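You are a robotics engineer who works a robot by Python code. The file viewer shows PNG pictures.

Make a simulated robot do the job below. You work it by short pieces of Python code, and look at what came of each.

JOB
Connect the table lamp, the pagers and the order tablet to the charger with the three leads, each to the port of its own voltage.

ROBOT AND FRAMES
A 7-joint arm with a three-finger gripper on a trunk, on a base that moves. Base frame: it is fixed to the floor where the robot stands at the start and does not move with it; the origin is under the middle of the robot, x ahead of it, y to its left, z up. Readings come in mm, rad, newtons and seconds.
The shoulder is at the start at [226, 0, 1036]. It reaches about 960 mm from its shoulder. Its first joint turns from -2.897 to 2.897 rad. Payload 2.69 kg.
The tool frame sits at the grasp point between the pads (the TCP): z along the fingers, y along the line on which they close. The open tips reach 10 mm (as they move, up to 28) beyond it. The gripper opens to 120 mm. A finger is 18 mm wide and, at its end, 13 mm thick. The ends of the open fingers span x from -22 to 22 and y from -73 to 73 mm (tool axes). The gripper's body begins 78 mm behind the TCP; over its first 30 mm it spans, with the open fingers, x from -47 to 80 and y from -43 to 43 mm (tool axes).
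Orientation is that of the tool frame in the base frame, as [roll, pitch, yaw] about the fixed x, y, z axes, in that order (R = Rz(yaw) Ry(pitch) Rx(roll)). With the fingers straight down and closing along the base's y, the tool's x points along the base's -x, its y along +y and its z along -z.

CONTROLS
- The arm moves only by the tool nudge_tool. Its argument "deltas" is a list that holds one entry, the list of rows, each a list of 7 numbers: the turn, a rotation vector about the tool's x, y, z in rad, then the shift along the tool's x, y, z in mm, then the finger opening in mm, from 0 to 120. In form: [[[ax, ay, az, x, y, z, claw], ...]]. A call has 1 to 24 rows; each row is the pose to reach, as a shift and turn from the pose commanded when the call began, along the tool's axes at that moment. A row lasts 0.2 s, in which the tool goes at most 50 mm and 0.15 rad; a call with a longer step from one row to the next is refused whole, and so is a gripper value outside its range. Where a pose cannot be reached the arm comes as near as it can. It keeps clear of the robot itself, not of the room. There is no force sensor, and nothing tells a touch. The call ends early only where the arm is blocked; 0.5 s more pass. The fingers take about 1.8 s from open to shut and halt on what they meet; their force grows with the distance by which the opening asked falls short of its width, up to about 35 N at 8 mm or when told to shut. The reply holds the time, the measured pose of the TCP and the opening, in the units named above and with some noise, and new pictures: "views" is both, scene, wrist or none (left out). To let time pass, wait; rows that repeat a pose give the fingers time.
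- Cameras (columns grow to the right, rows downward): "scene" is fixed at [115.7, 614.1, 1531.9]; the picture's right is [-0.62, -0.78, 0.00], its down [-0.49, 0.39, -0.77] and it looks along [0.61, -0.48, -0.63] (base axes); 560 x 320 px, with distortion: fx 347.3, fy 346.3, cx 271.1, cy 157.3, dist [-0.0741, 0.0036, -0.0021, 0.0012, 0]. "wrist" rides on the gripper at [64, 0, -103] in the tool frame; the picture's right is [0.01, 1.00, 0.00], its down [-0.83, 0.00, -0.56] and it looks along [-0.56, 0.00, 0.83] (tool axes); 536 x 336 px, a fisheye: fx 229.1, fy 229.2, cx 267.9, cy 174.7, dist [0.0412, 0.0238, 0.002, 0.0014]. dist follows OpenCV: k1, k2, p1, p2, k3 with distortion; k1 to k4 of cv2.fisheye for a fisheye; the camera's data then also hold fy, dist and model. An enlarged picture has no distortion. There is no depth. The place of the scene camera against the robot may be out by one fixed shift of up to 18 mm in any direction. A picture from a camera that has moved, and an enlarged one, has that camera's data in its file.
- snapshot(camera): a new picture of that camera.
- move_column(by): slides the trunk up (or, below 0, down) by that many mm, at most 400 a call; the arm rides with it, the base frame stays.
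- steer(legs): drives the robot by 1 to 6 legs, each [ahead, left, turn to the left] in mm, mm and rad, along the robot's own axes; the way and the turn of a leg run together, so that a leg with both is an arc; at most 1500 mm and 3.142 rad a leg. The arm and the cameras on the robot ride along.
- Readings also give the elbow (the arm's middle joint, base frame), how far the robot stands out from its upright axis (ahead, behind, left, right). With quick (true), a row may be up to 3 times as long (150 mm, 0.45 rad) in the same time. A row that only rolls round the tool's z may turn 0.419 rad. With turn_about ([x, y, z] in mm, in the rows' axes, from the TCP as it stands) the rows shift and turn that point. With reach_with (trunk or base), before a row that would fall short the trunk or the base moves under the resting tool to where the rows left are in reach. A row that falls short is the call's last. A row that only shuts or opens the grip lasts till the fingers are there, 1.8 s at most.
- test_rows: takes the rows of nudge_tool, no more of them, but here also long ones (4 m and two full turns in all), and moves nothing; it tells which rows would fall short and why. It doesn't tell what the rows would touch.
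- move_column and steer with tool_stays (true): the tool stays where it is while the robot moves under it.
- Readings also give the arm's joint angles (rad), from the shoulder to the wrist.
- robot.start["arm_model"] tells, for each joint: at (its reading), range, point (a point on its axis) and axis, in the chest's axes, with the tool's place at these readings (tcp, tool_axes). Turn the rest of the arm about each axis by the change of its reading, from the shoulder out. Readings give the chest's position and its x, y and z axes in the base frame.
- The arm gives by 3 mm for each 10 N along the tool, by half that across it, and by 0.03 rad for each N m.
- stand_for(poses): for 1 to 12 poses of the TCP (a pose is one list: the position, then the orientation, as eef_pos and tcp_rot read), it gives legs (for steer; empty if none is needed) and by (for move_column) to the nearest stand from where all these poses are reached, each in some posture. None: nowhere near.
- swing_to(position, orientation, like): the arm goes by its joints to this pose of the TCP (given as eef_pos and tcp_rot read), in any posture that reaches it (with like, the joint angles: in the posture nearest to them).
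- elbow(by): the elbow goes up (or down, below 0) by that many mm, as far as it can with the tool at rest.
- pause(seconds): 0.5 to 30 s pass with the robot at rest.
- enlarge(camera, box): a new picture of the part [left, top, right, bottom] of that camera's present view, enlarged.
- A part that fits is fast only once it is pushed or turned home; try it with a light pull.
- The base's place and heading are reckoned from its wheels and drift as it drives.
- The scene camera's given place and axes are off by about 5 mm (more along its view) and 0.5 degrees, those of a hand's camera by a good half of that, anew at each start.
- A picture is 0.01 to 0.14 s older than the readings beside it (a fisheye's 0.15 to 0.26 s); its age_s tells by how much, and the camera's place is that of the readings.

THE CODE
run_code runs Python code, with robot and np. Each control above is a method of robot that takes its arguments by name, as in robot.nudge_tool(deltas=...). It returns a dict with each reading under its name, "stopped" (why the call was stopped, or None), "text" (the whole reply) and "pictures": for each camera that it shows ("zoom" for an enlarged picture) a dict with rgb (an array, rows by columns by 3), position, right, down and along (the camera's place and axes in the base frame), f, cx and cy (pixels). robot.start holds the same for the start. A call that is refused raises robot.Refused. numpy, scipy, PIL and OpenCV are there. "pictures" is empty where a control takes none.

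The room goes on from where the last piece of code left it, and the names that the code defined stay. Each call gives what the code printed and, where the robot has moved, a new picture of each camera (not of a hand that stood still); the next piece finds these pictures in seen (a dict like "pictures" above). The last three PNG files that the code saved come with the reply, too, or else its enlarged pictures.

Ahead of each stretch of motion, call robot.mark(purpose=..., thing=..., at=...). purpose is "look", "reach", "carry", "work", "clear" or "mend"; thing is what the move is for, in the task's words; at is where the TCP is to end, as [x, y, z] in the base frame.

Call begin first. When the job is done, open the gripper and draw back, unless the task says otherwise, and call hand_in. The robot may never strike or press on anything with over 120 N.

Request:
begin()

```text
The code runs in /workdir/runs/start0.
time: 0.0
eef_pos: [499.5, -158.2, 1054.6]
tcp_rot: [-3.14, 0.001, 3.14]
gripper_width: 120.2
joint angles: [1.669, 1.838, -0.942, 2.15, -0.972, 1.908, -2.468]
elbow: [222.8, -345.7, 1150.6]
trunk travel left (down, up): [-613.0, 0.0]
robot x, y, heading: [1.8, 1.6, 0.002]
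stands out: [551.0, 306.0, 306.0, 418.0]
chest position: [126.4, 1.4, 1036.2]
chest axes: [[1.0, 0.0, 0.0], [0.0, 1.0, 0.0], [0.0, 0.0, 1.0]]
at 0 s; pictures: scene, wrist
```

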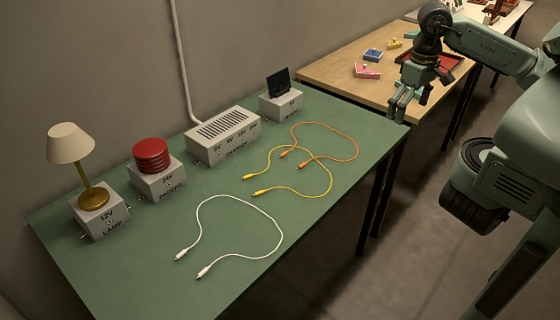

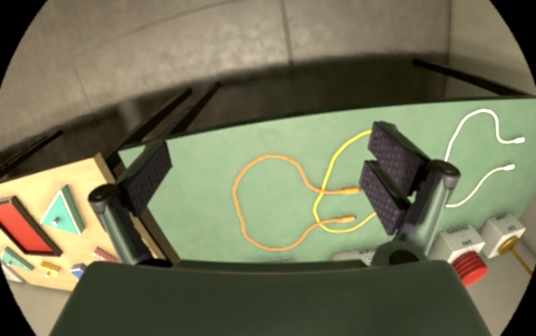

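```python
import json
print({k:v for k,v in robot.start.items() if k not in('pictures','text')})
for k,p in robot.start['pictures'].items():
    print(k,{a:b for a,b in p.items() if a!='rgb'})
from PIL import Image
def sv(p,name):
    Image.fromarray(np.asarray(p['rgb']).astype(np.uint8)).save(name)
Z={}
for n,b in dict(a=[60,170,170,250],b=[175,95,275,175],c=[245,60,325,130]).items():
    r=robot.enlarge(camera='scene',box=b)
    Z[n]=r['pictures']['zoom']
    print({a:b for a,b in Z[n].items() if a!='rgb'},Z[n]['rgb'].shape)
```

```text
{'stopped': None, 'time': 0.0, 'eef_pos': [499.5, -158.2, 1054.6], 'tcp_rot': [-3.14, 0.001, 3.14], 'gripper_width': 120.2, 'joint angles': [1.669, 1.838, -0.942, 2.15, -0.972, 1.908, -2.468], 'elbow': [222.8, -345.7, 1150.6], 'trunk travel left (down, up)': [-613.0, 0.0], 'robot x, y, heading': [1.8, 1.6, 0.002], 'stands out': [551.0, 306.0, 306.0, 418.0], 'chest position': [126.4, 1.4, 1036.2], 'chest axes': [[1.0, 0.0, 0.0], [0.0, 1.0, 0.0], [0.0, 0.0, 1.0]], 'arm_model': {'at': [1.66906, 1.83766, -0.94178, 2.14972, -0.9725, 1.90782, -2.46755], 'range': [[-2.86234, 2.86234], [-1.15192, 2.16421], [-2.56563, 2.56563], [0.03491, 2.56563], [-2.86234, 2.86234], [-2.00713, 2.00713], [-3.00197, 3.00197]], 'point': [[100.0, 0.0, 100.0], [100.0, 0.0, 0.0], [89.8, -103.7, 28.5], [94.8, -342.9, 114.9], [192.9, -302.1, 171.8], [373.6, -158.2, 252.8], [373.6, -158.1, 182.8]], 'axis': [[0.0, 0.0, -1.0], [-0.9952, 0.0982, 0.0], [-0.0947, -0.96, 0.2637], [-0.5646, 0.2699, 0.78], [0.7381, 0.588, 0.3309], [-0.6232, 0.7821, 0.0004], [-0.0001, 0.0004, -1.0]], 'slides': [False, False, False, False, False, False, False], 'tcp': [373.6, -158.1, 17.4], 'tool_axes': [[-1.0, 0.0011, 0.0001], [0.0011, 1.0, 0.0004], [-0.0001, 0.0004, -1.0]]}}
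scene {'position': array([ 115.7,  614.1, 1531.9]), 'right': array([-0.6227, -0.7824,  0.    ]), 'down': array([-0.4948,  0.3938, -0.7747]), 'along': array([ 0.6062, -0.4824, -0.6323]), 'f': 347.3, 'cx': 271.1, 'cy': 157.3, 'fy': 346.3, 'dist': array([-0.0741,  0.0036, -0.0021,  0.0012,  0.    ]), 'model': 'radial', 'age_s': 0.058}
wrist {'position': array([ 433.9, -157.3, 1156.1]), 'right': array([-0.0022,  1.    , -0.0023]), 'down': array([0.8311, 0.003 , 0.5562]), 'along': array([ 5.562e-01, -6.000e-04, -8.311e-01]), 'f': 229.1, 'cx': 267.9, 'cy': 174.7, 'fy': 229.2, 'dist': array([0.0412, 0.0238, 0.002 , 0.0014]), 'model': 'fisheye', 'age_s': 0.172}
{'position': array([ 115.7,  614.1, 1531.9]), 'right': array([-0.6227, -0.7824,  0.    ]), 'down': array([-0.4948,  0.3938, -0.7747]), 'along': array([ 0.6062, -0.4824, -0.6323]), 'f': 1315.6, 'cx': 888.5, 'cy': -48.9, 'age_s': 0.058} (318, 560, 3)
{'position': array([ 115.7,  614.1, 1531.9]), 'right': array([-0.6227, -0.7824,  0.    ]), 'down': array([-0.4948,  0.3938, -0.7747]), 'along': array([ 0.6062, -0.4824, -0.6323]), 'f': 1366.3, 'cx': 462.8, 'cy': 247.4, 'age_s': 0.058} (318, 560, 3)
{'position': array([ 115.7,  614.1, 1531.9]), 'right': array([-0.6227, -0.7824,  0.    ]), 'down': array([-0.4948,  0.3938, -0.7747]), 'along': array([ 0.6062, -0.4824, -0.6323]), 'f': 1561.9, 'cx': 217.1, 'cy': 441.2, 'age_s': 0.058} (318, 560, 3)
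at 0 s; pictures: 002_zoom.png, 003_zoom.png, 004_zoom.png
```

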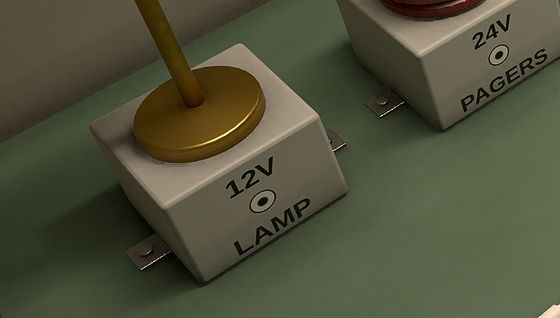

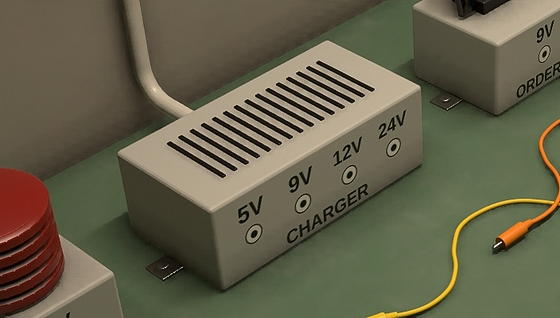

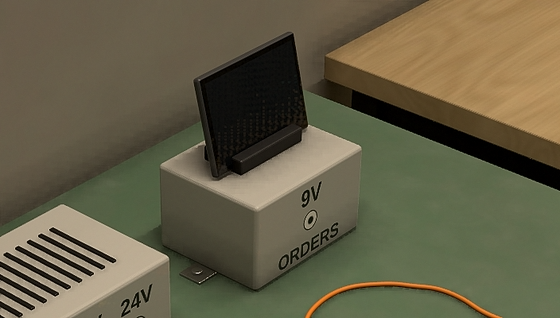

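```python
for n,b in dict(d=[160,185,290,290],e=[230,115,370,210],f=[232,138,320,202]).items():
    r=robot.enlarge(camera='scene',box=b)
    Z[n]=r['pictures']['zoom']
    print({a:b for a,b in Z[n].items() if a in ('f','cx','cy')},Z[n]['rgb'].shape)
```

```text
{'f': 1019.9, 'cx': 418.8, 'cy': -81.8} (318, 560, 3)
{'f': 1152.2, 'cx': 183.0, 'cy': 141.2} (318, 560, 3)
{'f': 1717.2, 'cx': 255.5, 'cy': 95.7} (318, 560, 3)
at 0 s; pictures: 005_zoom.png, 006_zoom.png, 007_zoom.png
```

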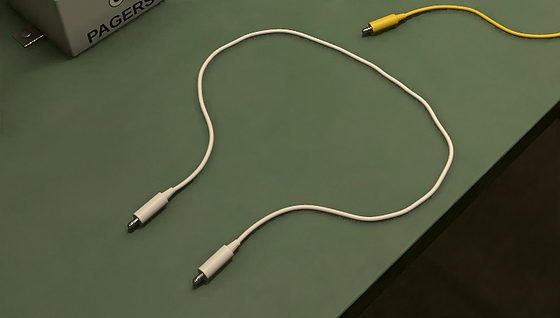

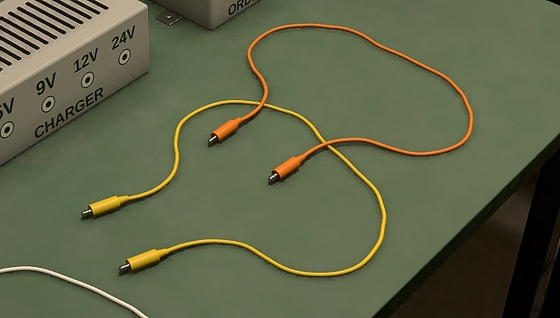

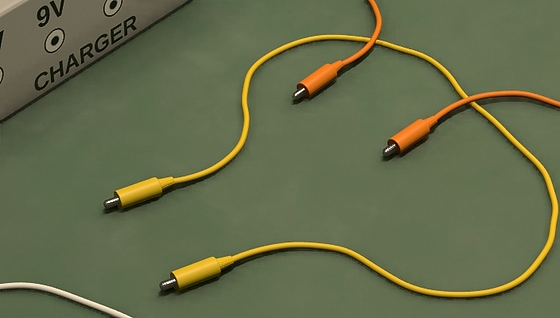

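```python
for n,b in dict(g=[290,170,390,240],h=[450,100,536,200],i=[420,200,536,290]).items():
    r=robot.enlarge(camera='wrist',box=b)
    Z[n]=r['pictures']['zoom']
    print({a:b for a,b in Z[n].items() if a!='rgb'},Z[n]['rgb'].shape)
```

```text
{'position': array([ 433.9, -157.3, 1156.1]), 'right': array([-0.0022,  1.    , -0.0023]), 'down': array([0.8311, 0.003 , 0.5562]), 'along': array([ 5.562e-01, -6.000e-04, -8.311e-01]), 'f': 1074.9, 'cx': -104.3, 'cy': 108.9, 'age_s': 0.172} (536, 536, 3)
{'position': array([ 433.9, -157.3, 1156.1]), 'right': array([-0.0022,  1.    , -0.0023]), 'down': array([0.8311, 0.003 , 0.5562]), 'along': array([ 5.562e-01, -6.000e-04, -8.311e-01]), 'f': 552.1, 'cx': -536.8, 'cy': 368.4, 'age_s': 0.172} (536, 536, 3)
{'position': array([ 433.9, -157.3, 1156.1]), 'right': array([-0.0022,  1.    , -0.0023]), 'down': array([0.8311, 0.003 , 0.5562]), 'along': array([ 5.562e-01, -6.000e-04, -8.311e-01]), 'f': 265.7, 'cx': -33.9, 'cy': -33.9, 'age_s': 0.172} (536, 536, 3)
at 0 s; pictures: 008_zoom.png, 009_zoom.png, 010_zoom.png
```

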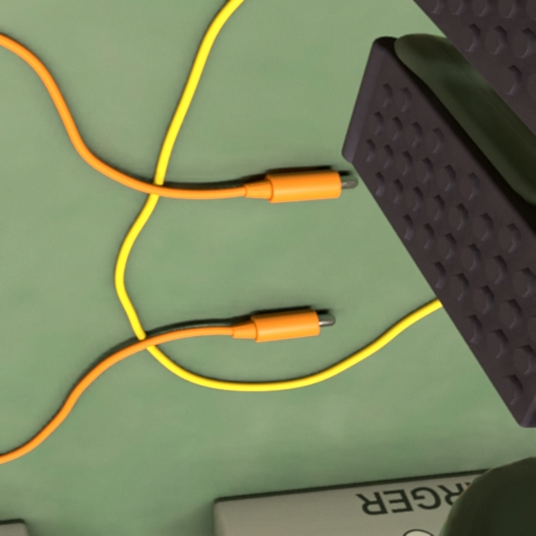

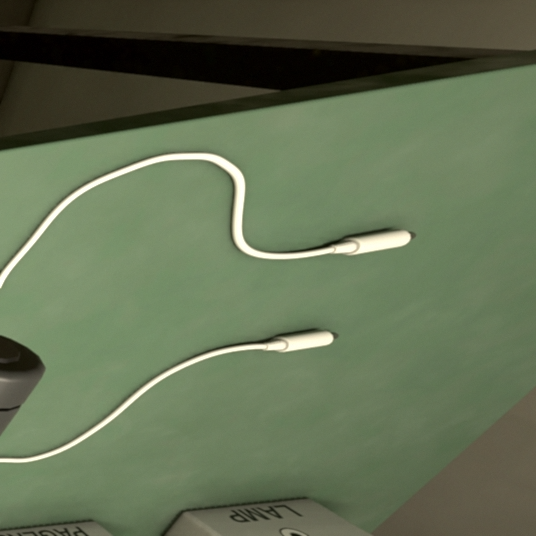

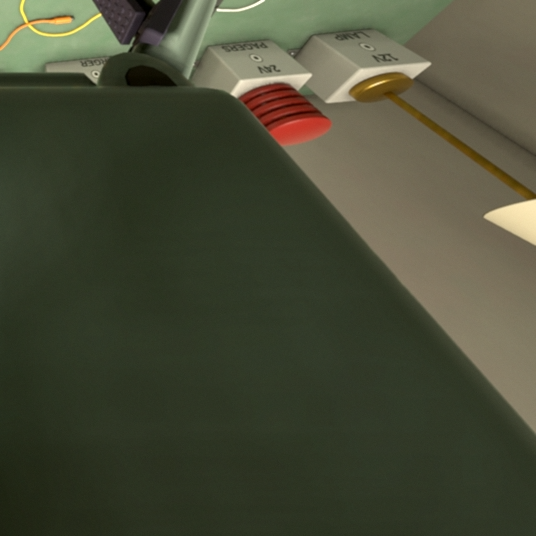

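```python
import cv2
from scipy.spatial.transform import Rotation as Rot
np.set_printoptions(precision=2,suppress=True,linewidth=150)
def ray(p,u,v):
    f=p['f'];fy=p.get('fy',f)
    m=p.get('model')
    if m is None or p.get('dist') is None:
        x,y=(u-p['cx'])/f,(v-p['cy'])/fy
    else:
        K=np.array([[f,0,p['cx']],[0,fy,p['cy']],[0,0,1.]])
        pt=np.array([[[u,v]]],float)
        if m=='fisheye': x,y=cv2.fisheye.undistortPoints(pt,K,np.array(p['dist'],float))[0,0]
        else: x,y=cv2.undistortPoints(pt,K,np.array(p['dist'],float))[0,0]
    d=x*np.array(p['right'])+y*np.array(p['down'])+np.array(p['along'])
    return np.array(p['position'],float),d/np.linalg.norm(d)
def proj(p,P):
    P=np.atleast_2d(np.array(P,float))
    R=np.array([p['right'],p['down'],p['along']])
    c=(P-np.array(p['position']))@R.T
    f=p['f'];fy=p.get('fy',f)
    K=np.array([[f,0,p['cx']],[0,fy,p['cy']],[0,0,1.]])
    m=p.get('model')
    if m is None or p.get('dist') is None:
        uv=np.c_[f*c[:,0]/c[:,2]+p['cx'],fy*c[:,1]/c[:,2]+p['cy']]
    elif m=='fisheye':
        uv=cv2.fisheye.projectPoints(c[None],np.zeros(3),np.zeros(3),K,np.array(p['dist'],float))[0][0]
    else:
        uv=cv2.projectPoints(c,np.zeros(3),np.zeros(3),K,np.array(p['dist'],float))[0][:,0]
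    return uv
def tri(*rays):
    A=np.zeros((3,3));b=np.zeros(3)
    for o,d in rays:
        M=np.eye(3)-np.outer(d,d);A+=M;b+=M@o
    P=np.linalg.solve(A,b)
    return P,[np.linalg.norm(np.cross(P-o,d)).round(1) for o,d in rays]
def onz(r,z):
    o,d=r;return o+d*(z-o[2])/d[2]
print('or far tip',tri(ray(Z['f'],295,98),ray(Z['g'],334,319)))
print('or far tail',tri(ray(Z['f'],343,63),ray(Z['g'],234,331)))
print('or near tip',tri(ray(Z['f'],385,154),ray(Z['g'],357,181)))
print('or near tail',tri(ray(Z['f'],437,118),ray(Z['g'],246,191)))
print('w far tip',tri(ray(Z['d'],128,229),ray(Z['h'],337,337)))
print('w far tail',tri(ray(Z['d'],175,190),ray(Z['h'],265,346)))
print('w near tip',tri(ray(Z['d'],194,285),ray(Z['h'],415,236)))
print('w near tail',tri(ray(Z['d'],241,240),ray(Z['h'],335,249)))
print('lamp port',tri(ray(Z['a'],262,201),ray(Z['i'],367,47)))
print('pagers port',tri(ray(Z['a'],499,55),ray(Z['i'],257,58)))
print('12V port',tri(ray(Z['b'],349,174),ray(Z['i'],96,74)))
print('9V port',tri(ray(Z['b'],303,203),ray(Z['i'],96,74)))
print('ch corner',tri(ray(Z['b'],422,165),ray(Z['g'],215,501)))
```

```text
or far tip (array([788.87,  42.46, 804.48]), [np.float64(4.3), np.float64(4.3)])
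or far tail (array([793.18,  -3.43, 808.53]), [np.float64(4.7), np.float64(4.7)])
or near tip (array([708.8 ,  33.46, 805.29]), [np.float64(4.1), np.float64(4.1)])
or near tail (array([710.65, -13.31, 809.77]), [np.float64(4.1), np.float64(4.1)])
w far tip (array([645.39, 496.76, 799.83]), [np.float64(3.2), np.float64(3.2)])
w far tail (array([653.78, 448.46, 800.96]), [np.float64(4.0), np.float64(4.0)])
w near tip (array([566.66, 478.83, 800.11]), [np.float64(2.9), np.float64(2.9)])
w near tail (array([575.78, 429.79, 802.92]), [np.float64(3.7), np.float64(3.7)])
lamp port (array([833.06, 583.16, 833.33]), [np.float64(5.2), np.float64(5.2)])
pagers port (array([862.06, 395.32, 836.16]), [np.float64(5.1), np.float64(5.1)])
12V port (array([912.29, 102.61, 837.59]), [np.float64(5.4), np.float64(5.4)])
9V port (array([953.15, 128.  , 801.98]), [np.float64(1.2), np.float64(1.2)])
ch corner (array([929.02,  12.86, 798.72]), [np.float64(4.3), np.float64(4.3)])
at 0 s; pictures: none, as the robot has not moved
```

```python
def plen(p,pts,z=802):
    P=np.array([onz(ray(p,*q),z) for q in pts]);return np.linalg.norm(np.diff(P,axis=0),axis=1).sum(),P
W=[(175,190),(195,175),(207,157),(212,135),(206,113),(200,90),(204,66),(220,48),(245,37),(275,31),(305,36),(340,50),(375,66),(400,85),(425,103),(440,128),(451,150),(447,172),(432,192),(408,209),(380,218),(355,218),(330,211),(305,207),(280,211),(258,223),(241,240)]
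Y=[(129,198),(155,191),(172,177),(178,158),(176,138),(182,122),(200,109),(225,102),(255,103),(285,110),(308,123),(325,143),(350,164),(372,187),(383,210),(382,235),(370,258),(350,271),(325,275),(295,271),(270,260),(248,247),(222,241),(195,243),(168,251)]
O=[(248,117),(262,104),(266,90),(260,76),(251,62),(250,47),(262,34),(285,27),(315,25),(345,29),(365,37),(385,48),(415,60),(445,77),(465,97),(471,118),(468,137),(452,149),(425,154),(395,150),(370,142),(345,139),(325,144),(305,156)]
for n,p,pts in (('w',Z['d'],W),('y',Z['e'],Y),('o',Z['e'],O)):
    L,P=plen(p,pts);print(n,L,P[0],P[-1])
# top view
def topview(p,x0,x1,y0,y1,z,s=1.0):
    xs=np.arange(x1,x0,-1/s);ys=np.arange(y1,y0,-1/s)
    X,Yy=np.meshgrid(xs,ys,indexing='ij')
    P=np.c_[X.ravel(),Yy.ravel(),np.full(X.size,z)]
    uv=proj(p,P).reshape(X.shape+(2,)).astype(np.float32)
    im=cv2.remap(np.asarray(p['rgb']).astype(np.uint8),uv[...,0],uv[...,1],cv2.INTER_CUBIC)
    return im
def grid(im,x0,x1,y0,y1,s,step=100):
    im=im.copy()
    for x in range(int(np.ceil(x0/step))*step,int(x1),step):
        r=int((x1-x)*s);cv2.line(im,(0,r),(im.shape[1],r),(0,200,255),1);cv2.putText(im,str(x),(2,r-2),0,0.4,(255,255,255),1)
    for y in range(int(np.ceil(y0/step))*step,int(y1),step):
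        c=int((y1-y)*s);cv2.line(im,(c,0),(c,im.shape[0]),(0,200,255),1);cv2.putText(im,str(y),(c+2,12),0,0.4,(255,255,255),1)
    return im
S0=robot.start['pictures']['scene'];W0=robot.start['pictures']['wrist']
b=(400,1200,-450,800)
Image.fromarray(grid(topview(S0,*b,798,1),*b,1)).save('top.png')
for n,p,pts in (('lamp',Z['a'],[(204,283),(348,195),(120,187)]),('pag',Z['a'],[(443,131)]),('ch',Z['b'],[(222,291),(422,165),(131,223)]),('ord',Z['c'],[(254,291),(357,228),(163,247)])):
    print(n,[onz(ray(p,*q),797) for q in pts])
```

```text
w 699.6027588402962 [658.01 448.39 802.  ] [580.78 429.49 802.  ]
y 704.2375725363208 [780.83 150.01 802.  ] [701.95 164.78 802.  ]
o 693.1132080905231 [804.65 -19.57 802.  ] [722.47 -22.53 802.  ]
lamp [array([830.73, 635.43, 797.  ]), array([845.27, 530.8 , 797.  ]), array([955.43, 657.22, 797.  ])]
pag [array([861.72, 451.23, 797.  ])]
ch [array([898.85, 242.81, 797.  ]), array([937.27,   8.2 , 797.  ]), array([1026.22,  258.3 ,  797.  ])]
ord [array([957.67, -95.71, 797.  ]), array([ 978.18, -232.01,  797.  ]), array([1060.81,  -77.32,  797.  ])]
at 0 s; pictures: top.png
```

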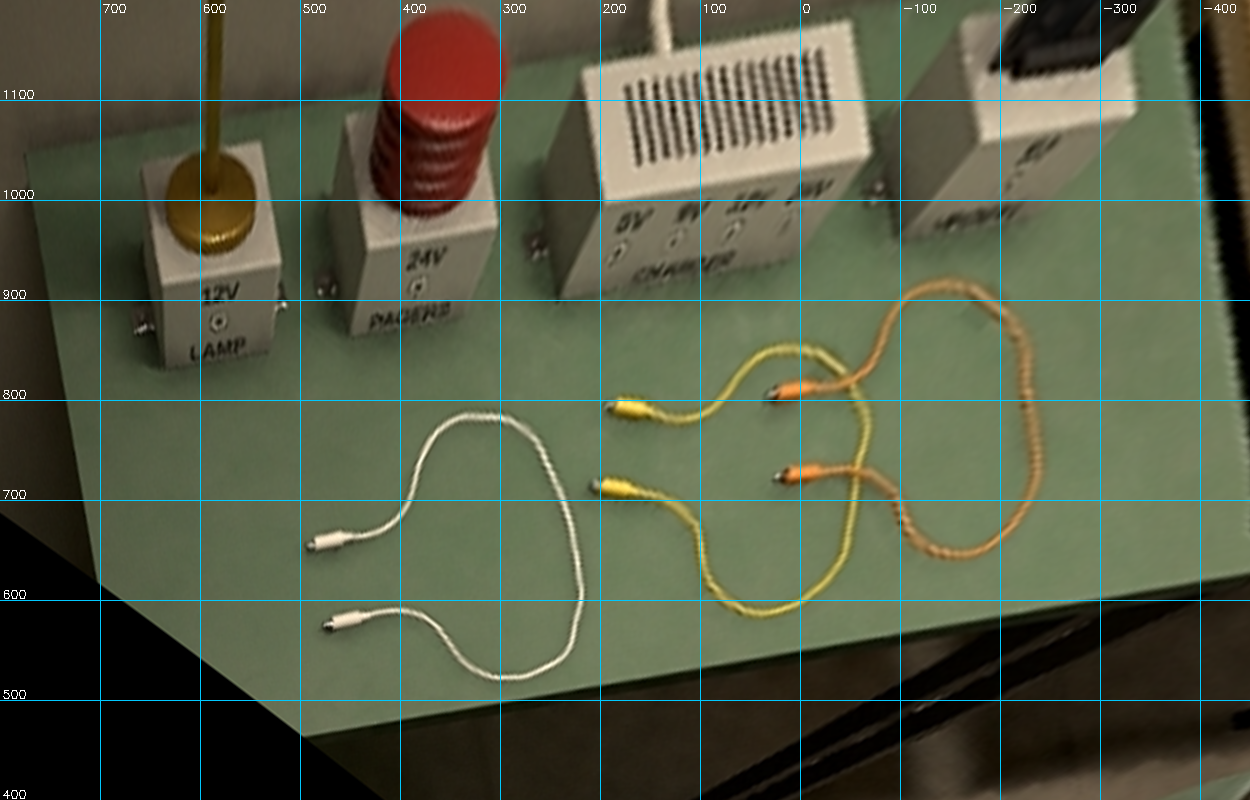

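```python
for n,b in dict(j=[115,130,200,210],k=[30,115,150,250],l=[370,20,470,130]).items():
    r=robot.enlarge(camera='scene',box=b)
    Z[n]=r['pictures']['zoom']
    print({a:b for a,b in Z[n].items() if a in ('f','cx','cy')},Z[n]['rgb'].shape)
```

```text
{'f': 1352.8, 'cx': 728.9, 'cy': 107.6} (318, 560, 3)
{'f': 779.0, 'cx': 701.2, 'cy': 98.2} (318, 560, 3)
{'f': 963.1, 'cx': -143.1, 'cy': 394.2} (318, 560, 3)
at 0 s; pictures: 011_zoom.png, 012_zoom.png, 013_zoom.png
```

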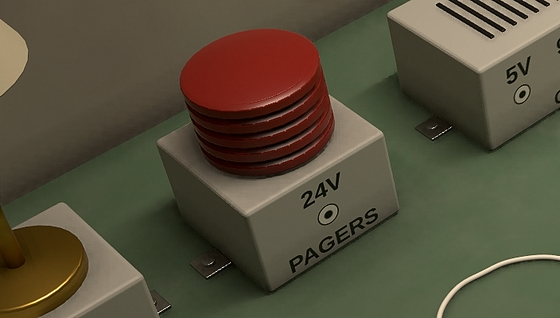

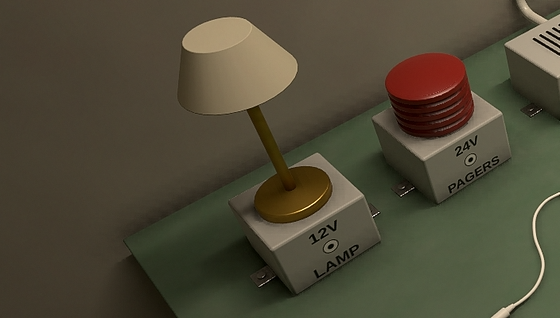

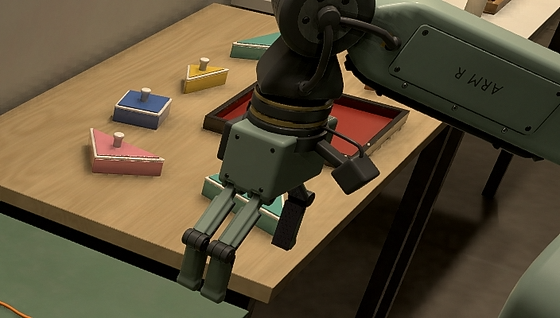

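```python
from scipy.optimize import least_squares
ZT=797
def fitbox(p,obs,x0):
    # params: origin xy (front-left-bottom), yaw, w,d,h ; corner (depth,right,up) in 0/1
    def pts(x,cs):
        n=np.array([np.cos(x[2]),np.sin(x[2]),0]);r=np.array([np.sin(x[2]),-np.cos(x[2]),0])
        return np.array([np.array([x[0],x[1],ZT])+c[0]*x[4]*n+c[1]*x[3]*r+c[2]*x[5]*np.array([0,0,1]) for c in cs])
    cs=[o[0] for o in obs];uv=np.array([o[1] for o in obs])
    s=least_squares(lambda x:(proj(p,pts(x,cs))-uv).ravel(),x0)
    return s.x,np.abs(s.fun).max()
B={}
B['pag']=fitbox(Z['j'],[((0,0,0),(271,293)),((0,1,0),(399,211)),((0,0,1),(248,221)),((0,1,1),(384,133)),((1,0,1),(156,141)),((1,0,0),(185,218))],[860,450,.16,110,120,80])
B['lamp']=fitbox(Z['a'],[((0,0,0),(204,283)),((0,1,0),(348,195)),((0,0,1),(166,211)),((0,1,1),(318,115)),((1,0,1),(88,125)),((1,1,1),(240,42))],[830,635,.16,110,120,80])
B['ch']=fitbox(Z['b'],[((0,0,0),(222,291)),((0,1,0),(422,165)),((0,0,1),(211,212)),((0,1,1),(422,85)),((1,0,1),(116,150)),((1,1,1),(328,40))],[900,240,.16,240,120,80])
B['ord']=fitbox(Z['c'],[((0,0,0),(254,291)),((0,1,0),(357,228)),((0,0,1),(254,210)),((0,1,1),(362,146)),((1,0,1),(160,165)),((1,0,0),(163,247))],[960,-95,.16,140,120,80])
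for k,v in B.items():print(k,v[0],np.degrees(v[0][2]),v[1])
def onface(r,x,depth=0):
    n=np.array([np.cos(x[2]),np.sin(x[2]),0]);o,d=r;P0=np.array([x[0],x[1],0])+depth*n
    return o+d*((P0-o)@n)/(d@n)
PS={}
PS['lamp']=onface(ray(Z['a'],262,201),B['lamp'][0]);PS['pag']=onface(ray(Z['j'],328,215),B['pag'][0]);PS['ord']=onface(ray(Z['c'],310.5,219.5),B['ord'][0])
for k,q in {'5':(254,234),'9':(303,203),'12':(349,174),'24':(393,147)}.items():PS[k]=onface(ray(Z['b'],*q),B['ch'][0])
print(PS)
print('stack top centre',onface(ray(Z['j'],250,69),B['pag'][0],B['pag'][0][4]/2))
print('shade top centre',onface(ray(Z['k'],216,33),B['lamp'][0],B['lamp'][0][4]/2),'stem base',onface(ray(Z['k'],291,187),B['lamp'][0],B['lamp'][0][4]/2))
print('shade rim',onface(ray(Z['k'],178,100),B['lamp'][0],B['lamp'][0][4]/2),onface(ray(Z['k'],298,64),B['lamp'][0],B['lamp'][0][4]/2))
print('stack rim',onface(ray(Z['j'],181,88),B['pag'][0],B['pag'][0][4]/2),onface(ray(Z['j'],319,50),B['pag'][0],B['pag'][0][4]/2))
AM=robot.start['arm_model']
def fk(q,chest=np.array([126.4,1.4,1036.2]),CR=np.eye(3),allp=False):
    R=np.eye(3);t=np.zeros(3);pts=[]
    for i in range(7):
        a=np.array(AM['axis'][i]);a/=np.linalg.norm(a);p=np.array(AM['point'][i])
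        pts.append(R@p+t)
        Ri=Rot.from_rotvec(a*(q[i]-AM['at'][i])).as_matrix()
        t=R@(p-Ri@p)+t;R=R@Ri
    P=CR@(R@np.array(AM['tcp'])+t)+chest;T=CR@R@np.array(AM['tool_axes']).T
    if allp:return P,T,np.array(pts)@CR.T+chest
    return P,T
print(fk(AM['at'],allp=True))
```

```text
pag [860.53 451.34   0.17 117.67 120.13  77.73] 9.835066038932046 3.9867928881293153
lamp [828.78 635.5    0.17 107.47 110.63  78.39] 9.870320351542425 2.487594754176598
ch [897.78 243.1    0.17 239.83 119.74  84.16] 9.505813342623606 1.7484039249979162
ord [956.66 -94.14   0.16 140.29 106.    80.56] 9.151398173457972 1.044342918192683
{'lamp': array([837.94, 582.83, 835.81]), 'pag': array([870.49, 393.85, 835.01]), 'ord': array([ 968.28, -166.3 ,  835.19]), '5': array([904.22, 204.67, 834.39]), '9': array([913.22, 150.94, 835.33]), '12': array([922.12,  97.74, 836.15]), '24': array([931.1 ,  44.16, 836.21])}
stack top centre [929.63 404.35 941.17]
shade top centre [ 892.31  593.07 1106.3 ] stem base [892.58 591.51 894.06]
shade rim [ 882.91  647.08 1056.49] [ 902.29  535.68 1036.64]
stack rim [920.88 454.82 954.15] [939.12 349.6  927.09]
(array([ 500. , -156.7, 1053.6]), array([[-1.,  0., -0.],
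       [ 0.,  1.,  0.],
       [ 0.,  0., -1.]]), array([[ 226.4,    1.4, 1136.2],
       [ 226.4,    1.4, 1036.2],
       [ 216.2, -102.3, 1064.7],
       [ 221.2, -341.5, 1151.1],
       [ 319.3, -300.7, 1208. ],
       [ 500. , -156.8, 1289. ],
       [ 500. , -156.7, 1219. ]]))
at 0 s; pictures: none, as the robot has not moved
```

```python
RNG=np.array(AM['range'])
def Rtool(psi,tilt=0,roll=0):
    # plug points along azimuth psi; hand leans back by tilt; roll>0 leans the hand's top to the right
    a=np.array([np.cos(psi),np.sin(psi),0]);z=np.array([0,0,-1.])
    zt=z*np.cos(tilt)+a*np.sin(tilt);xt=-a*np.cos(tilt)+z*np.sin(tilt)
    R=np.c_[xt,np.cross(zt,xt),zt]
    return Rot.from_rotvec(a*roll).as_matrix()@R
def rpy(R):return Rot.from_matrix(R).as_euler('xyz')
def Rm(e):return Rot.from_euler('xyz',e).as_matrix()
def chestof(bx,by,h,dz=0):
    CR=Rot.from_euler('z',h).as_matrix();return np.array([bx,by,0])+CR@np.array([124.6,0,1036.2+dz]),CR
def ik(P,R,q0,ch,CR,w=0.02,qref=None):
    qref=q0 if qref is None else qref
    def f(q):
        p,T=fk(q,ch,CR)
        return np.r_[(p-P)/10,Rot.from_matrix(T@R.T).as_rotvec()*30,w*(q-qref)]
    s=least_squares(f,np.clip(q0,RNG[:,0]+.051,RNG[:,1]-.051),bounds=(RNG[:,0]+.05,RNG[:,1]-.05))
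    return s.x,np.linalg.norm(s.fun[:6])
D=np.radians
PSI=D(9.6);nv=np.array([np.cos(PSI),np.sin(PSI),0])
keys=[('o_far',[793,12,825],99,0),('ord',PS['ord']-24*nv+[-6,0,22],9.6,0),('y_far',[783,168,825],80,0),('24',PS['24']-24*nv+[-6,0,22],9.6,0),
('o_near',[711,2,825],95,0),('9',PS['9']-24*nv+[-6,0,22],9.6,0),('y_near',[702,178,825],85,0),('pag',PS['pag']-24*nv+[-6,0,22],9.6,20),
('w_far',[650,466,825],100,0),('12',PS['12']-24*nv+[-6,0,22],9.6,0),('w_near',[572,447,825],100,0),('lamp',PS['lamp']-24*nv+[-6,0,22],9.6,25)]
for st in [(140,80,D(9.6),0),(150,60,0,0),(140,40,D(9.6),0)]:
    ch,CR=chestof(*st);print(st)
    qf=np.array([1.2,1.9,-1.0,1.6,2.1,-1.5,-1.0])
    for n,P,psi,ro in keys:
        q,e=ik(np.array(P,float),Rtool(D(psi),D(7),D(ro)),qf,ch,CR)
        print(n,q,round(e,2),fk(q,ch,CR,True)[2][3])
```

```text
(140, 80, np.float64(0.16755160819145562), 0)
o_far [ 1.45  1.68 -1.59  1.97  1.77 -1.45 -1.05] 0.0 [ 496.2  -215.86 1075.59]
ord [ 1.29  1.7  -1.6   1.25  1.71 -1.46 -0.03] 0.0 [ 548.95 -188.32 1082.61]
y_far [ 1.17  1.74 -1.6   2.11  1.73 -1.34 -0.31] 0.0 [ 582.76 -162.69 1094.1 ]
24 [ 1.2   1.8  -1.63  1.73  1.73 -1.37  0.52] 0.0 [ 572.85 -164.62 1117.16]
o_near [ 1.67  1.71 -1.57  2.23  1.78 -1.41 -0.95] 0.0 [ 419.79 -235.95 1086.3 ]
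9 [ 1.03  1.83 -1.63  1.82  1.72 -1.36  0.78] 0.0 [ 614.15 -125.07 1126.4 ]
y_near [ 1.26  1.77 -1.58  2.36  1.73 -1.31 -0.23] 0.0 [ 556.13 -179.34 1105.66]
pag [ 0.68  1.79 -1.64  1.8   1.82 -1.09  1.1 ] 0.0 [ 685.22  -25.07 1111.52]
w_far [ 0.36  1.73 -1.61  2.05  1.68 -1.34  0.1 ] 0.0 [ 717.1    83.   1092.25]
12 [ 1.12  1.82 -1.63  1.79  1.73 -1.36  0.66] 0.0 [ 592.09 -147.28 1123.  ]
w_near [ 0.35  1.76 -1.59  2.26  1.66 -1.32  0.33] 0.0 [ 715.6    87.67 1103.32]
lamp [ 0.25  1.64 -1.55  1.54  1.63 -1.14  1.32] 0.0 [ 722.25  122.84 1060.85]
(150, 60, 0, 0)
o_far [ 1.21  1.7  -1.59  2.06  1.77 -1.42 -0.89] 0.0 [ 532.93 -262.02 1081.4 ]
ord [ 1.14  1.73 -1.61  1.44  1.72 -1.43  0.13] 0.0 [ 556.   -247.74 1092.79]
y_far [ 0.87  1.74 -1.6   2.13  1.72 -1.33 -0.15] 0.0 [ 630.57 -188.47 1095.78]
24 [ 0.96  1.82 -1.63  1.8   1.73 -1.37  0.67] 0.0 [ 604.8  -205.11 1123.  ]
o_near [ 1.42  1.73 -1.57  2.33  1.77 -1.37 -0.77] 0.0 [ 463.62 -285.8  1093.69]
9 [ 0.76  1.84 -1.63  1.85  1.71 -1.37  0.91] 0.0 [ 651.17 -154.07 1128.34]
y_near [ 0.92  1.77 -1.58  2.37  1.71 -1.3  -0.05] 0.0 [ 616.48 -199.2  1107.76]
pag [ 0.38  1.74 -1.61  1.75  1.74 -1.14  1.21] 0.0 [ 717.63  -38.3  1095.13]
w_far [ 0.03  1.71 -1.61  1.92  1.67 -1.36  0.14] 0.0 [ 732.03   85.35 1085.32]
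12 [ 0.86  1.83 -1.63  1.84  1.72 -1.36  0.8 ] 0.0 [ 627.41 -182.17 1127.02]
w_near [ 0.01  1.74 -1.6   2.12  1.65 -1.34  0.37] 0.0 [ 729.87   93.02 1095.39]
lamp [-0.07  1.62 -1.54  1.41  1.6  -1.15  1.35] 0.0 [ 730.5   121.38 1055.63]
(140, 40, np.float64(0.16755160819145562), 0)
o_far [ 1.38  1.69 -1.59  2.01  1.77 -1.43 -0.95] 0.0 [ 518.39 -245.63 1078.59]
ord [ 1.27  1.72 -1.61  1.35  1.72 -1.44  0.07] 0.0 [ 552.16 -225.46 1087.98]
y_far [ 1.07  1.74 -1.61  2.09  1.72 -1.34 -0.22] 0.0 [ 610.11 -178.65 1094.44]
24 [ 1.13  1.81 -1.63  1.75  1.73 -1.37  0.61] 0.0 [ 591.05 -189.27 1119.57]
o_near [ 1.59  1.72 -1.57  2.27  1.78 -1.39 -0.83] 0.0 [ 447.45 -269.63 1090.44]
9 [ 0.95  1.83 -1.64  1.81  1.72 -1.37  0.85] 0.0 [ 634.44 -142.11 1126.09]
y_near [ 1.13  1.77 -1.58  2.34  1.72 -1.3  -0.12] 0.0 [ 591.67 -192.57 1106.2 ]
pag [ 0.58  1.75 -1.62  1.74  1.78 -1.12  1.16] 0.0 [ 700.18  -32.01 1100.16]
w_far [ 0.25  1.72 -1.61  1.94  1.68 -1.36  0.11] 0.0 [ 719.5    82.97 1087.04]
12 [ 1.04  1.82 -1.63  1.79  1.72 -1.37  0.74] 0.0 [ 611.92 -168.2  1124.12]
w_near [ 0.24  1.75 -1.6   2.15  1.66 -1.33  0.33] 0.0 [ 717.72   87.85 1097.63]
lamp [ 0.14  1.63 -1.55  1.42  1.63 -1.15  1.31] 0.0 [ 719.53  123.51 1057.88]
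at 0 s; pictures: none, as the robot has not moved
```

```python
ch,CR=chestof(132,1.6,0.002)
qf=np.array([1.2,1.9,-1.0,1.6,2.1,-1.5,-1.0])
for n,P,psi,ro in keys:
    q,e=ik(np.array(P,float),Rtool(D(psi),D(7),D(ro)),qf,ch,CR)
    print(n,q,round(e,2),fk(q,ch,CR,True)[2][3])
q0=np.array(AM['at'])
Ppre=np.array([793,-5,935.]);Rpre=Rtool(D(95),D(6))
q1,e=ik(Ppre,Rpre,qf,ch,CR);print(q1,e)
Pa=fk(q0,ch,CR)[0];dd=(Ppre-Pa)/np.linalg.norm(Ppre-Pa)
for s in np.linspace(0,1,11):
    P,T,pts=fk(q0+(q1-q0)*s,ch,CR,True);print(round(s,1),P,T[:,2],np.linalg.norm(np.cross(P-Pa,dd)).round(0),pts[3],pts[5])
print(robot.stand_for(poses=[list(map(float,np.r_[np.array(P,float),rpy(Rtool(D(psi),D(7),D(ro)))])) for n,P,psi,ro in keys])['text'])
```

```text
o_far [ 1.06  1.7  -1.59  2.02  1.76 -1.41 -0.78] 0.0 [ 563.39 -291.16 1081.79]
ord [ 1.04  1.74 -1.62  1.46  1.71 -1.42  0.25] 0.0 [ 566.31 -286.72 1094.89]
y_far [ 0.69  1.73 -1.61  2.02  1.71 -1.35 -0.08] 0.0 [ 652.84 -198.09 1090.92]
24 [ 0.81  1.81 -1.63  1.73  1.71 -1.39  0.75] 0.0 [ 624.84 -226.27 1118.21]
o_near [ 1.24  1.74 -1.58  2.3   1.76 -1.35 -0.61] 0.0 [ 507.12 -321.3  1096.19]
9 [ 0.6   1.81 -1.64  1.73  1.7  -1.4   0.96] 0.0 [ 666.47 -165.02 1119.14]
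y_near [ 0.72  1.76 -1.59  2.25  1.7  -1.31  0.03] 0.0 [ 645.24 -205.47 1102.75]
pag [ 0.21  1.7  -1.6   1.56  1.72 -1.17  1.2 ] 0.0 [ 713.2   -37.34 1081.94]
w_far [-0.12  1.68 -1.61  1.7   1.67 -1.39  0.07] 0.0 [ 707.52   80.27 1075.48]
12 [ 0.71  1.81 -1.63  1.74  1.71 -1.39  0.86] 0.0 [ 645.97 -198.08 1120.01]
w_near [-0.12  1.71 -1.61  1.92  1.65 -1.37  0.29] 0.0 [ 705.93   81.87 1085.23]
lamp [-0.26  1.62 -1.55  1.12  1.64 -1.16  1.24] 0.0 [ 694.35  130.07 1054.77]
[ 1.1   1.86 -1.41  1.96  1.98 -1.53 -0.77] 9.465353530220684e-06
0.0 [ 630.52 -155.5  1053.6 ] [-0.  0. -1.] 0.0 [ 352.09 -340.86 1151.1 ] [ 630.52 -155.6  1289.  ]
0.1 [ 655.73  -45.11 1068.08] [ 0.02  0.44 -0.9 ] 86.0 [ 372.45 -340.65 1150.71] [ 650.72 -148.66 1279.42]
0.2 [ 678.02   45.24 1124.44] [ 0.03  0.79 -0.62] 184.0 [ 392.7  -339.26 1150.29] [ 670.38 -140.22 1269.21]
0.3 [ 715.96   96.24 1200.4 ] [ 0.11  0.96 -0.25] 271.0 [ 412.79 -336.69 1149.83] [ 689.38 -130.35 1258.38]
0.4 [ 777.86  104.93 1263.28] [0.3  0.95 0.07] 332.0 [ 432.63 -332.96 1149.33] [ 707.58 -119.14 1246.99]
0.5 [ 855.67   82.91 1283.75] [0.56 0.81 0.21] 358.0 [ 452.16 -328.1  1148.81] [ 724.89 -106.68 1235.08]
0.6 [ 927.21   48.89 1248.5 ] [0.79 0.6  0.11] 344.0 [ 471.31 -322.13 1148.26] [ 741.21  -93.06 1222.67]
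0.7 [ 965.94   19.67 1166.21] [ 0.89  0.42 -0.19] 289.0 [ 490.03 -315.09 1147.68] [ 756.45  -78.42 1209.83]
0.8 [ 953.58    3.49 1064.27] [ 0.78  0.28 -0.56] 201.0 [ 508.25 -307.01 1147.09] [ 770.54  -62.85 1196.59]
0.9 [889.56  -1.7  977.72] [ 0.45  0.19 -0.87] 96.0 [ 525.92 -297.91 1146.47] [ 783.43  -46.49 1183.  ]
1.0 [793.  -5. 935.] [-0.01  0.1  -0.99] 0.0 [ 542.99 -287.86 1145.85] [ 795.07  -29.46 1169.12]
legs: [[150.0, 75.0, 0.0]]
by: 0.0
at 0 s; pictures: scene, wrist
```

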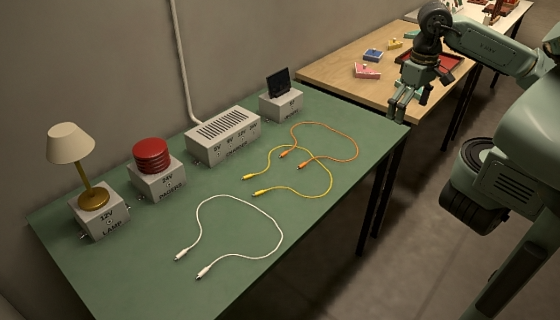

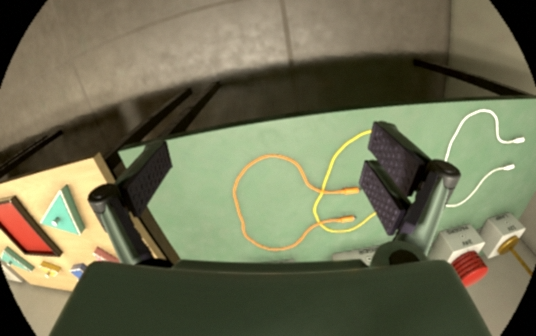

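```python
def st(r):
    print(r['stopped'],r['time'],r['eef_pos'],r['tcp_rot'],r['gripper_width'],r['joint angles'],r['elbow'],r['robot x, y, heading'],r['chest position'])
robot.mark(purpose='reach',thing='orange lead, plug for the order tablet',at=[793.,-5.,935.])
r=robot.steer(legs=[[140,60,0]]);st(r);last=r
CRn=np.array(r['chest axes']).T;chn=np.array(r['chest position'])
q1,e=ik(Ppre,Rpre,qf,chn,CRn);print(q1,e)
try:
    r=robot.swing_to(position=list(map(float,Ppre)),orientation=list(map(float,rpy(Rpre))),like=list(map(float,q1)));st(r);last=r
except robot.Refused as ex:
    print('refused',ex)
```

```text
None 1.6 [636.9, -101.8, 1053.1] [-3.141, -0.002, 3.137] 120.2 [1.669, 1.838, -0.942, 2.15, -0.972, 1.908, -2.468] [354.5, -285.2, 1154.0] [140.0, 58.9, -0.003] [262.3, 57.4, 1036.7]
[ 1.21  1.84 -1.4   1.96  1.97 -1.56 -0.89] 7.94912808972385e-06
None 7.4 [793.4, -5.2, 936.1] [-3.139, 0.102, -1.478] 120.2 [1.204, 1.789, -1.356, 1.958, 1.932, -1.614, -0.869] [519.5, -257.8, 1119.4] [138.8, 59.2, -0.003] [264.4, 58.6, 1033.4]
at 7 s; pictures: scene, wrist
```

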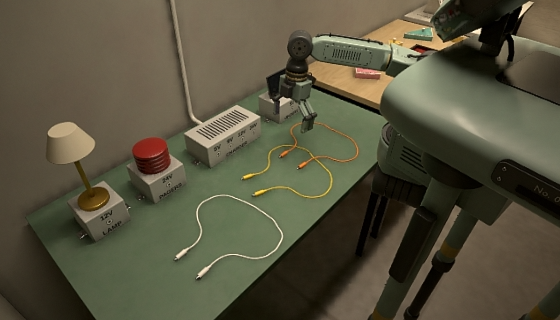

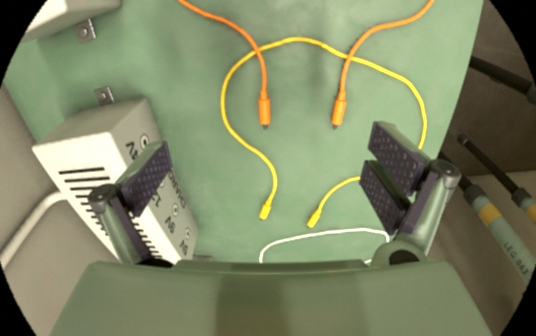

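```python
def camavg(n=12):
    Ps=[];Rs=[];E=[];ER=[];G=[]
    for i in range(n):
        r=robot.snapshot(camera='wrist');p=r['pictures']['wrist']
        Ps.append(p['position']);Rs.append(np.array([p['right'],p['down'],p['along']]))
        if 'eef_pos' in r:E.append(r['eef_pos']);ER.append(r['tcp_rot']);G.append(r['gripper_width'])
    return r,np.array(Ps),np.array(Rs),np.array(E),np.array(ER),np.array(G)
r,Ps,Rs,E,ER,G=camavg()
print(r.keys());print(r['text']);print(Ps,Rs.std(0)*1000,E,ER,G)
for n,b in dict(m=[235,80,295,140],n=[310,80,370,140],o=[110,110,210,260]).items():
    r=robot.enlarge(camera='wrist',box=b)
    Z[n]=r['pictures']['zoom']
    print({a:b for a,b in Z[n].items() if a!='rgb'},Z[n]['rgb'].shape)
```

```text
dict_keys(['stopped', 'text', 'taken', 'pictures'])
taken
[[ 799.9  -78.4 1029.7]
 [ 799.9  -78.4 1029.7]
 [ 799.9  -78.4 1029.7]
 [ 799.9  -78.4 1029.7]
 [ 799.9  -78.4 1029.7]
 [ 799.9  -78.4 1029.7]
 [ 799.9  -78.4 1029.7]
 [ 799.9  -78.4 1029.7]
 [ 799.9  -78.4 1029.7]
 [ 799.9  -78.4 1029.7]
 [ 799.9  -78.4 1029.7]
 [ 799.9  -78.4 1029.7]] [[0. 0. 0.]
 [0. 0. 0.]
 [0. 0. 0.]] [] [] []
{'position': array([ 799.9,  -78.4, 1029.7]), 'right': array([-1. , -0.1, -0. ]), 'down': array([-0.08,  0.77,  0.64]), 'along': array([-0.06,  0.63, -0.77]), 'f': 1882.6, 'cx': 293.3, 'cy': 822.9, 'age_s': 0.166} (536, 536, 3)
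{'position': array([ 799.9,  -78.4, 1029.7]), 'right': array([-1. , -0.1, -0. ]), 'down': array([-0.08,  0.77,  0.64]), 'along': array([-0.06,  0.63, -0.77]), 'f': 1719.1, 'cx': -321.4, 'cy': 797.6, 'age_s': 0.166} (536, 536, 3)
{'position': array([ 799.9,  -78.4, 1029.7]), 'right': array([-1. , -0.1, -0. ]), 'down': array([-0.08,  0.77,  0.64]), 'along': array([-0.06,  0.63, -0.77]), 'f': 682.0, 'cx': 640.2, 'cy': 228.4, 'age_s': 0.166} (536, 536, 3)
at 7 s; pictures: 031_zoom.png, 032_zoom.png, 033_zoom.png
```

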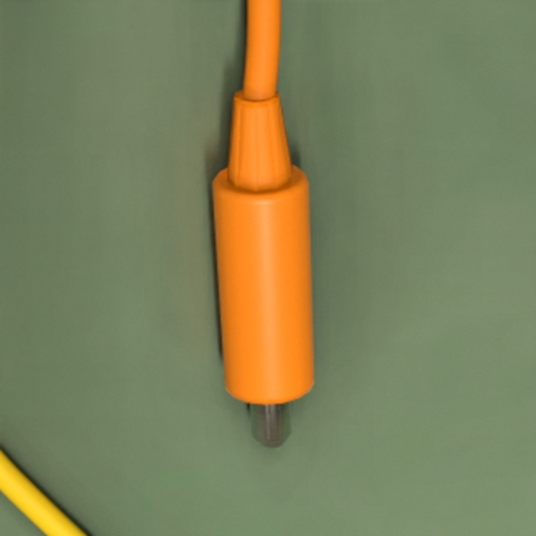

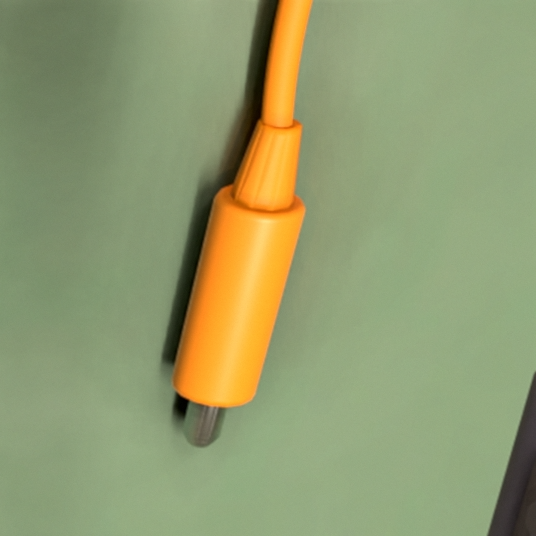

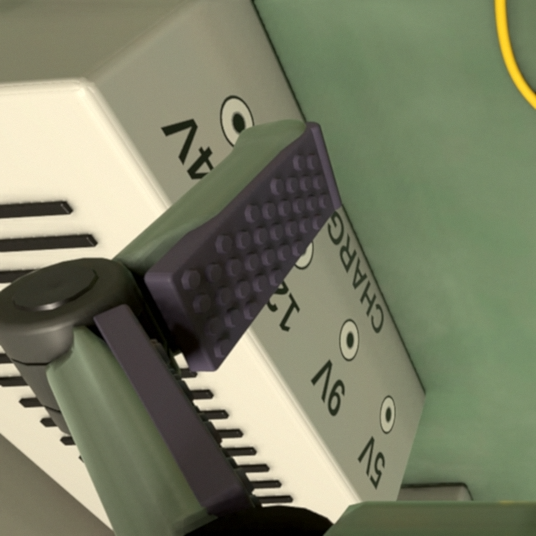

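```python
from scipy import ndimage as ndi
def cmask(rgb,col):
    a=np.asarray(rgb).astype(float);R_,G_,B_=a[...,0],a[...,1],a[...,2]
    if col=='o':s=(R_-G_)-25
    elif col=='y':s=np.minimum((R_-B_)-70,(R_-G_)+60)
    else:s=np.minimum(np.minimum(R_,G_)-150,(R_-G_)*4+60)
    return cv2.GaussianBlur(s,(0,0),0.8)
def contour(s):
    pts=[]
    a,b=s[:,:-1],s[:,1:];i,j=np.nonzero(a*b<0);pts.append(np.c_[j+a[i,j]/(a[i,j]-b[i,j]),i])
    a,b=s[:-1],s[1:];i,j=np.nonzero(a*b<0);pts.append(np.c_[j,i+a[i,j]/(a[i,j]-b[i,j])])
    return np.vstack(pts)
def axis_of(az,el):return np.array([np.cos(az)*np.cos(el),np.sin(az)*np.cos(el),np.sin(el)])
def circ(C,a,r,n=48):
    u=np.cross(a,[0.01,0.02,1.]);u/=np.linalg.norm(u);v=np.cross(a,u);t=np.linspace(0,2*np.pi,n,endpoint=False)
    return C+r*(np.outer(np.cos(t),u)+np.outer(np.sin(t),v))
def bodypts(F,a,L,r,c=0.6):
    return np.vstack([circ(F,a,r-c),circ(F-c*a,a,r),circ(F-(L-c)*a,a,r),circ(F-L*a,a,r-c)])
from scipy.spatial import ConvexHull
def hulld(uv,pts):
    h=ConvexHull(uv);return (pts@h.equations[:,:2].T+h.equations[:,2]).max(1)
def drawplug(p,F,a,L,r,name=None,im=None,pin=9,pr=2.75):
    if im is None:im=np.asarray(p['rgb']).astype(np.uint8).copy()
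    for C,rr in ((F,r),(F-L*a,r),(F+(pin-2)*a,pr)):
        uv=proj(p,circ(C,a,rr));cv2.polylines(im,[np.round(uv*16).astype(np.int32)],True,(0,0,255),1,cv2.LINE_AA,4)
    uv=proj(p,[F+pin*a,F-L*a]);cv2.polylines(im,[np.round(uv*16).astype(np.int32)],False,(255,0,255),1,cv2.LINE_AA,4)
    if name:Image.fromarray(im).save(name)
    return im
def fitplug(views,col,F0,az0,L0=30,r0=6,free=('z',),el0=0):
    # F = centre of the body's front face
    x=np.array([*F0,az0,el0,L0,r0],float);idx=[0,1,3]+[dict(z=2,el=4,L=5,r=6)[k] for k in free]
    cs=[contour(cmask(p['rgb'],col)) for p in views]
    for thr in (25,10,4,2.5):
        sel=[]
        for p,c in zip(views,cs):
            a=axis_of(x[3],x[4]);d=hulld(proj(p,bodypts(x[:3],a,x[5],x[6])),c)
            rel=hulld(proj(p,np.vstack([circ(x[:3]-(x[5]-1)*a,a,4.9),circ(x[:3]-(x[5]+12)*a,a,3.5)])),c)
            sel.append(c[(np.abs(d)<thr)&(rel>1)])
        def f(y):
            xx=x.copy();xx[idx]=y;a=axis_of(xx[3],xx[4])
            return np.concatenate([hulld(proj(p,bodypts(xx[:3],a,xx[5],xx[6])),c) for p,c in zip(views,sel)])
        s=least_squares(f,x[idx],loss='soft_l1',f_scale=1.0,x_scale=np.array([1,1,1,.03,.03,1,.2])[idx]);x[idx]=s.x
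    return x,np.sqrt(np.mean(s.fun**2)),len(s.fun)
print(seen['wrist']['position'],last['eef_pos'])
PL={}
for n,zn,fr,re in (('o_far','m',(270,404),(260,200)),('o_near','n',(212,406),(262,215))):
    A=onz(ray(Z[zn],*fr),809);Bk=onz(ray(Z[zn],*re),809);az=np.arctan2(*(A-Bk)[[1,0]]);print(A,Bk,np.degrees(az),np.linalg.norm(A-Bk))
    x,e,nn=fitplug([Z[zn]],'o',A-[0,0,6],az,free=('L','r'));print(n,x,np.degrees(x[3]),e,nn);PL[n]=x
    drawplug(Z[zn],x[:3],axis_of(x[3],x[4]),x[5],x[6],n+'.png')
```

```text
[ 799.9  -78.4 1029.7] [793.4, -5.2, 936.1]
[792.16  33.85 809.  ] [795.73   7.39 809.  ] 97.68021431671364 26.705352532770092
o_far [792.26  34.38 803.     1.7    0.    27.87   5.93] 97.58584057120785 0.2736740302106325 598
[714.95  24.88 809.  ] [716.44  -2.21 809.  ] 93.14909831687753 27.137830590996252
o_near [713.35  25.35 803.     1.63   0.    27.81   5.94] 93.44720626000634 0.2885051953392974 601
at 7 s; pictures: o_far.png, o_near.png
```

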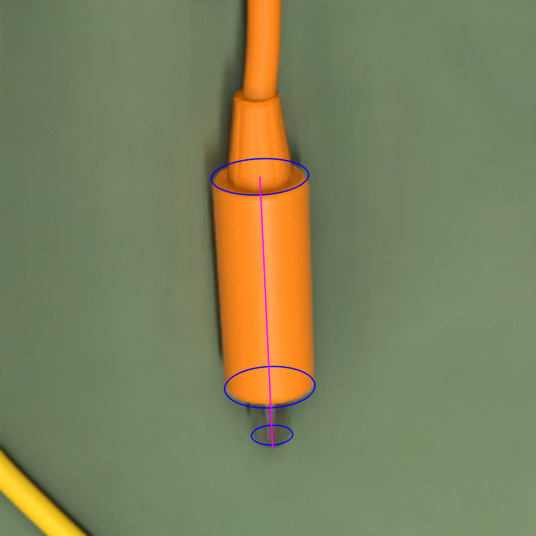

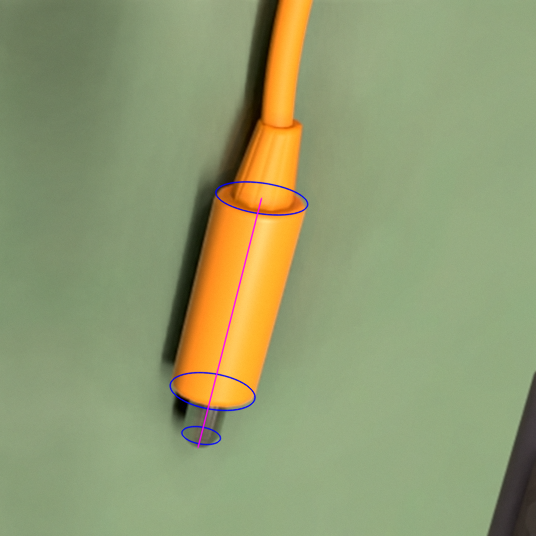

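```python
for n,b in dict(p=[105,135,185,220],q=[355,115,435,200],r=[350,155,420,240]).items():
    r=robot.enlarge(camera='wrist',box=b)
    Z[n]=r['pictures']['zoom']
    print({a:b for a,b in Z[n].items() if a in('f','cx','cy')},Z[n]['rgb'].shape)
V1=seen['wrist'];S1=seen['scene']
for rr,pp in ((robot.start,W0),(last,V1)):
    R=Rm(rr['tcp_rot']);print(R.T@(pp['position']-np.array(rr['eef_pos'])));print(np.array2string(np.array([pp['right'],pp['down'],pp['along']])@R,precision=4))
```

```text
{'f': 1151.9, 'cx': 969.3, 'cy': 251.0} (536, 536, 3)
{'f': 1113.2, 'cx': -442.9, 'cy': 369.8} (536, 536, 3)
{'f': 1237.7, 'cx': -445.7, 'cy': 121.6} (536, 536, 3)
[  65.5     0.63 -101.57]
[[ 0.0038  1.      0.0007]
 [-0.8316  0.0034 -0.5554]
 [-0.5554  0.0016  0.8317]]
[  63.57    0.05 -100.6 ]
[[ 0.0045  1.     -0.0022]
 [-0.8319  0.0025 -0.5549]
 [-0.5549  0.0043  0.8319]]
at 7 s; pictures: 034_zoom.png, 035_zoom.png, 036_zoom.png
```

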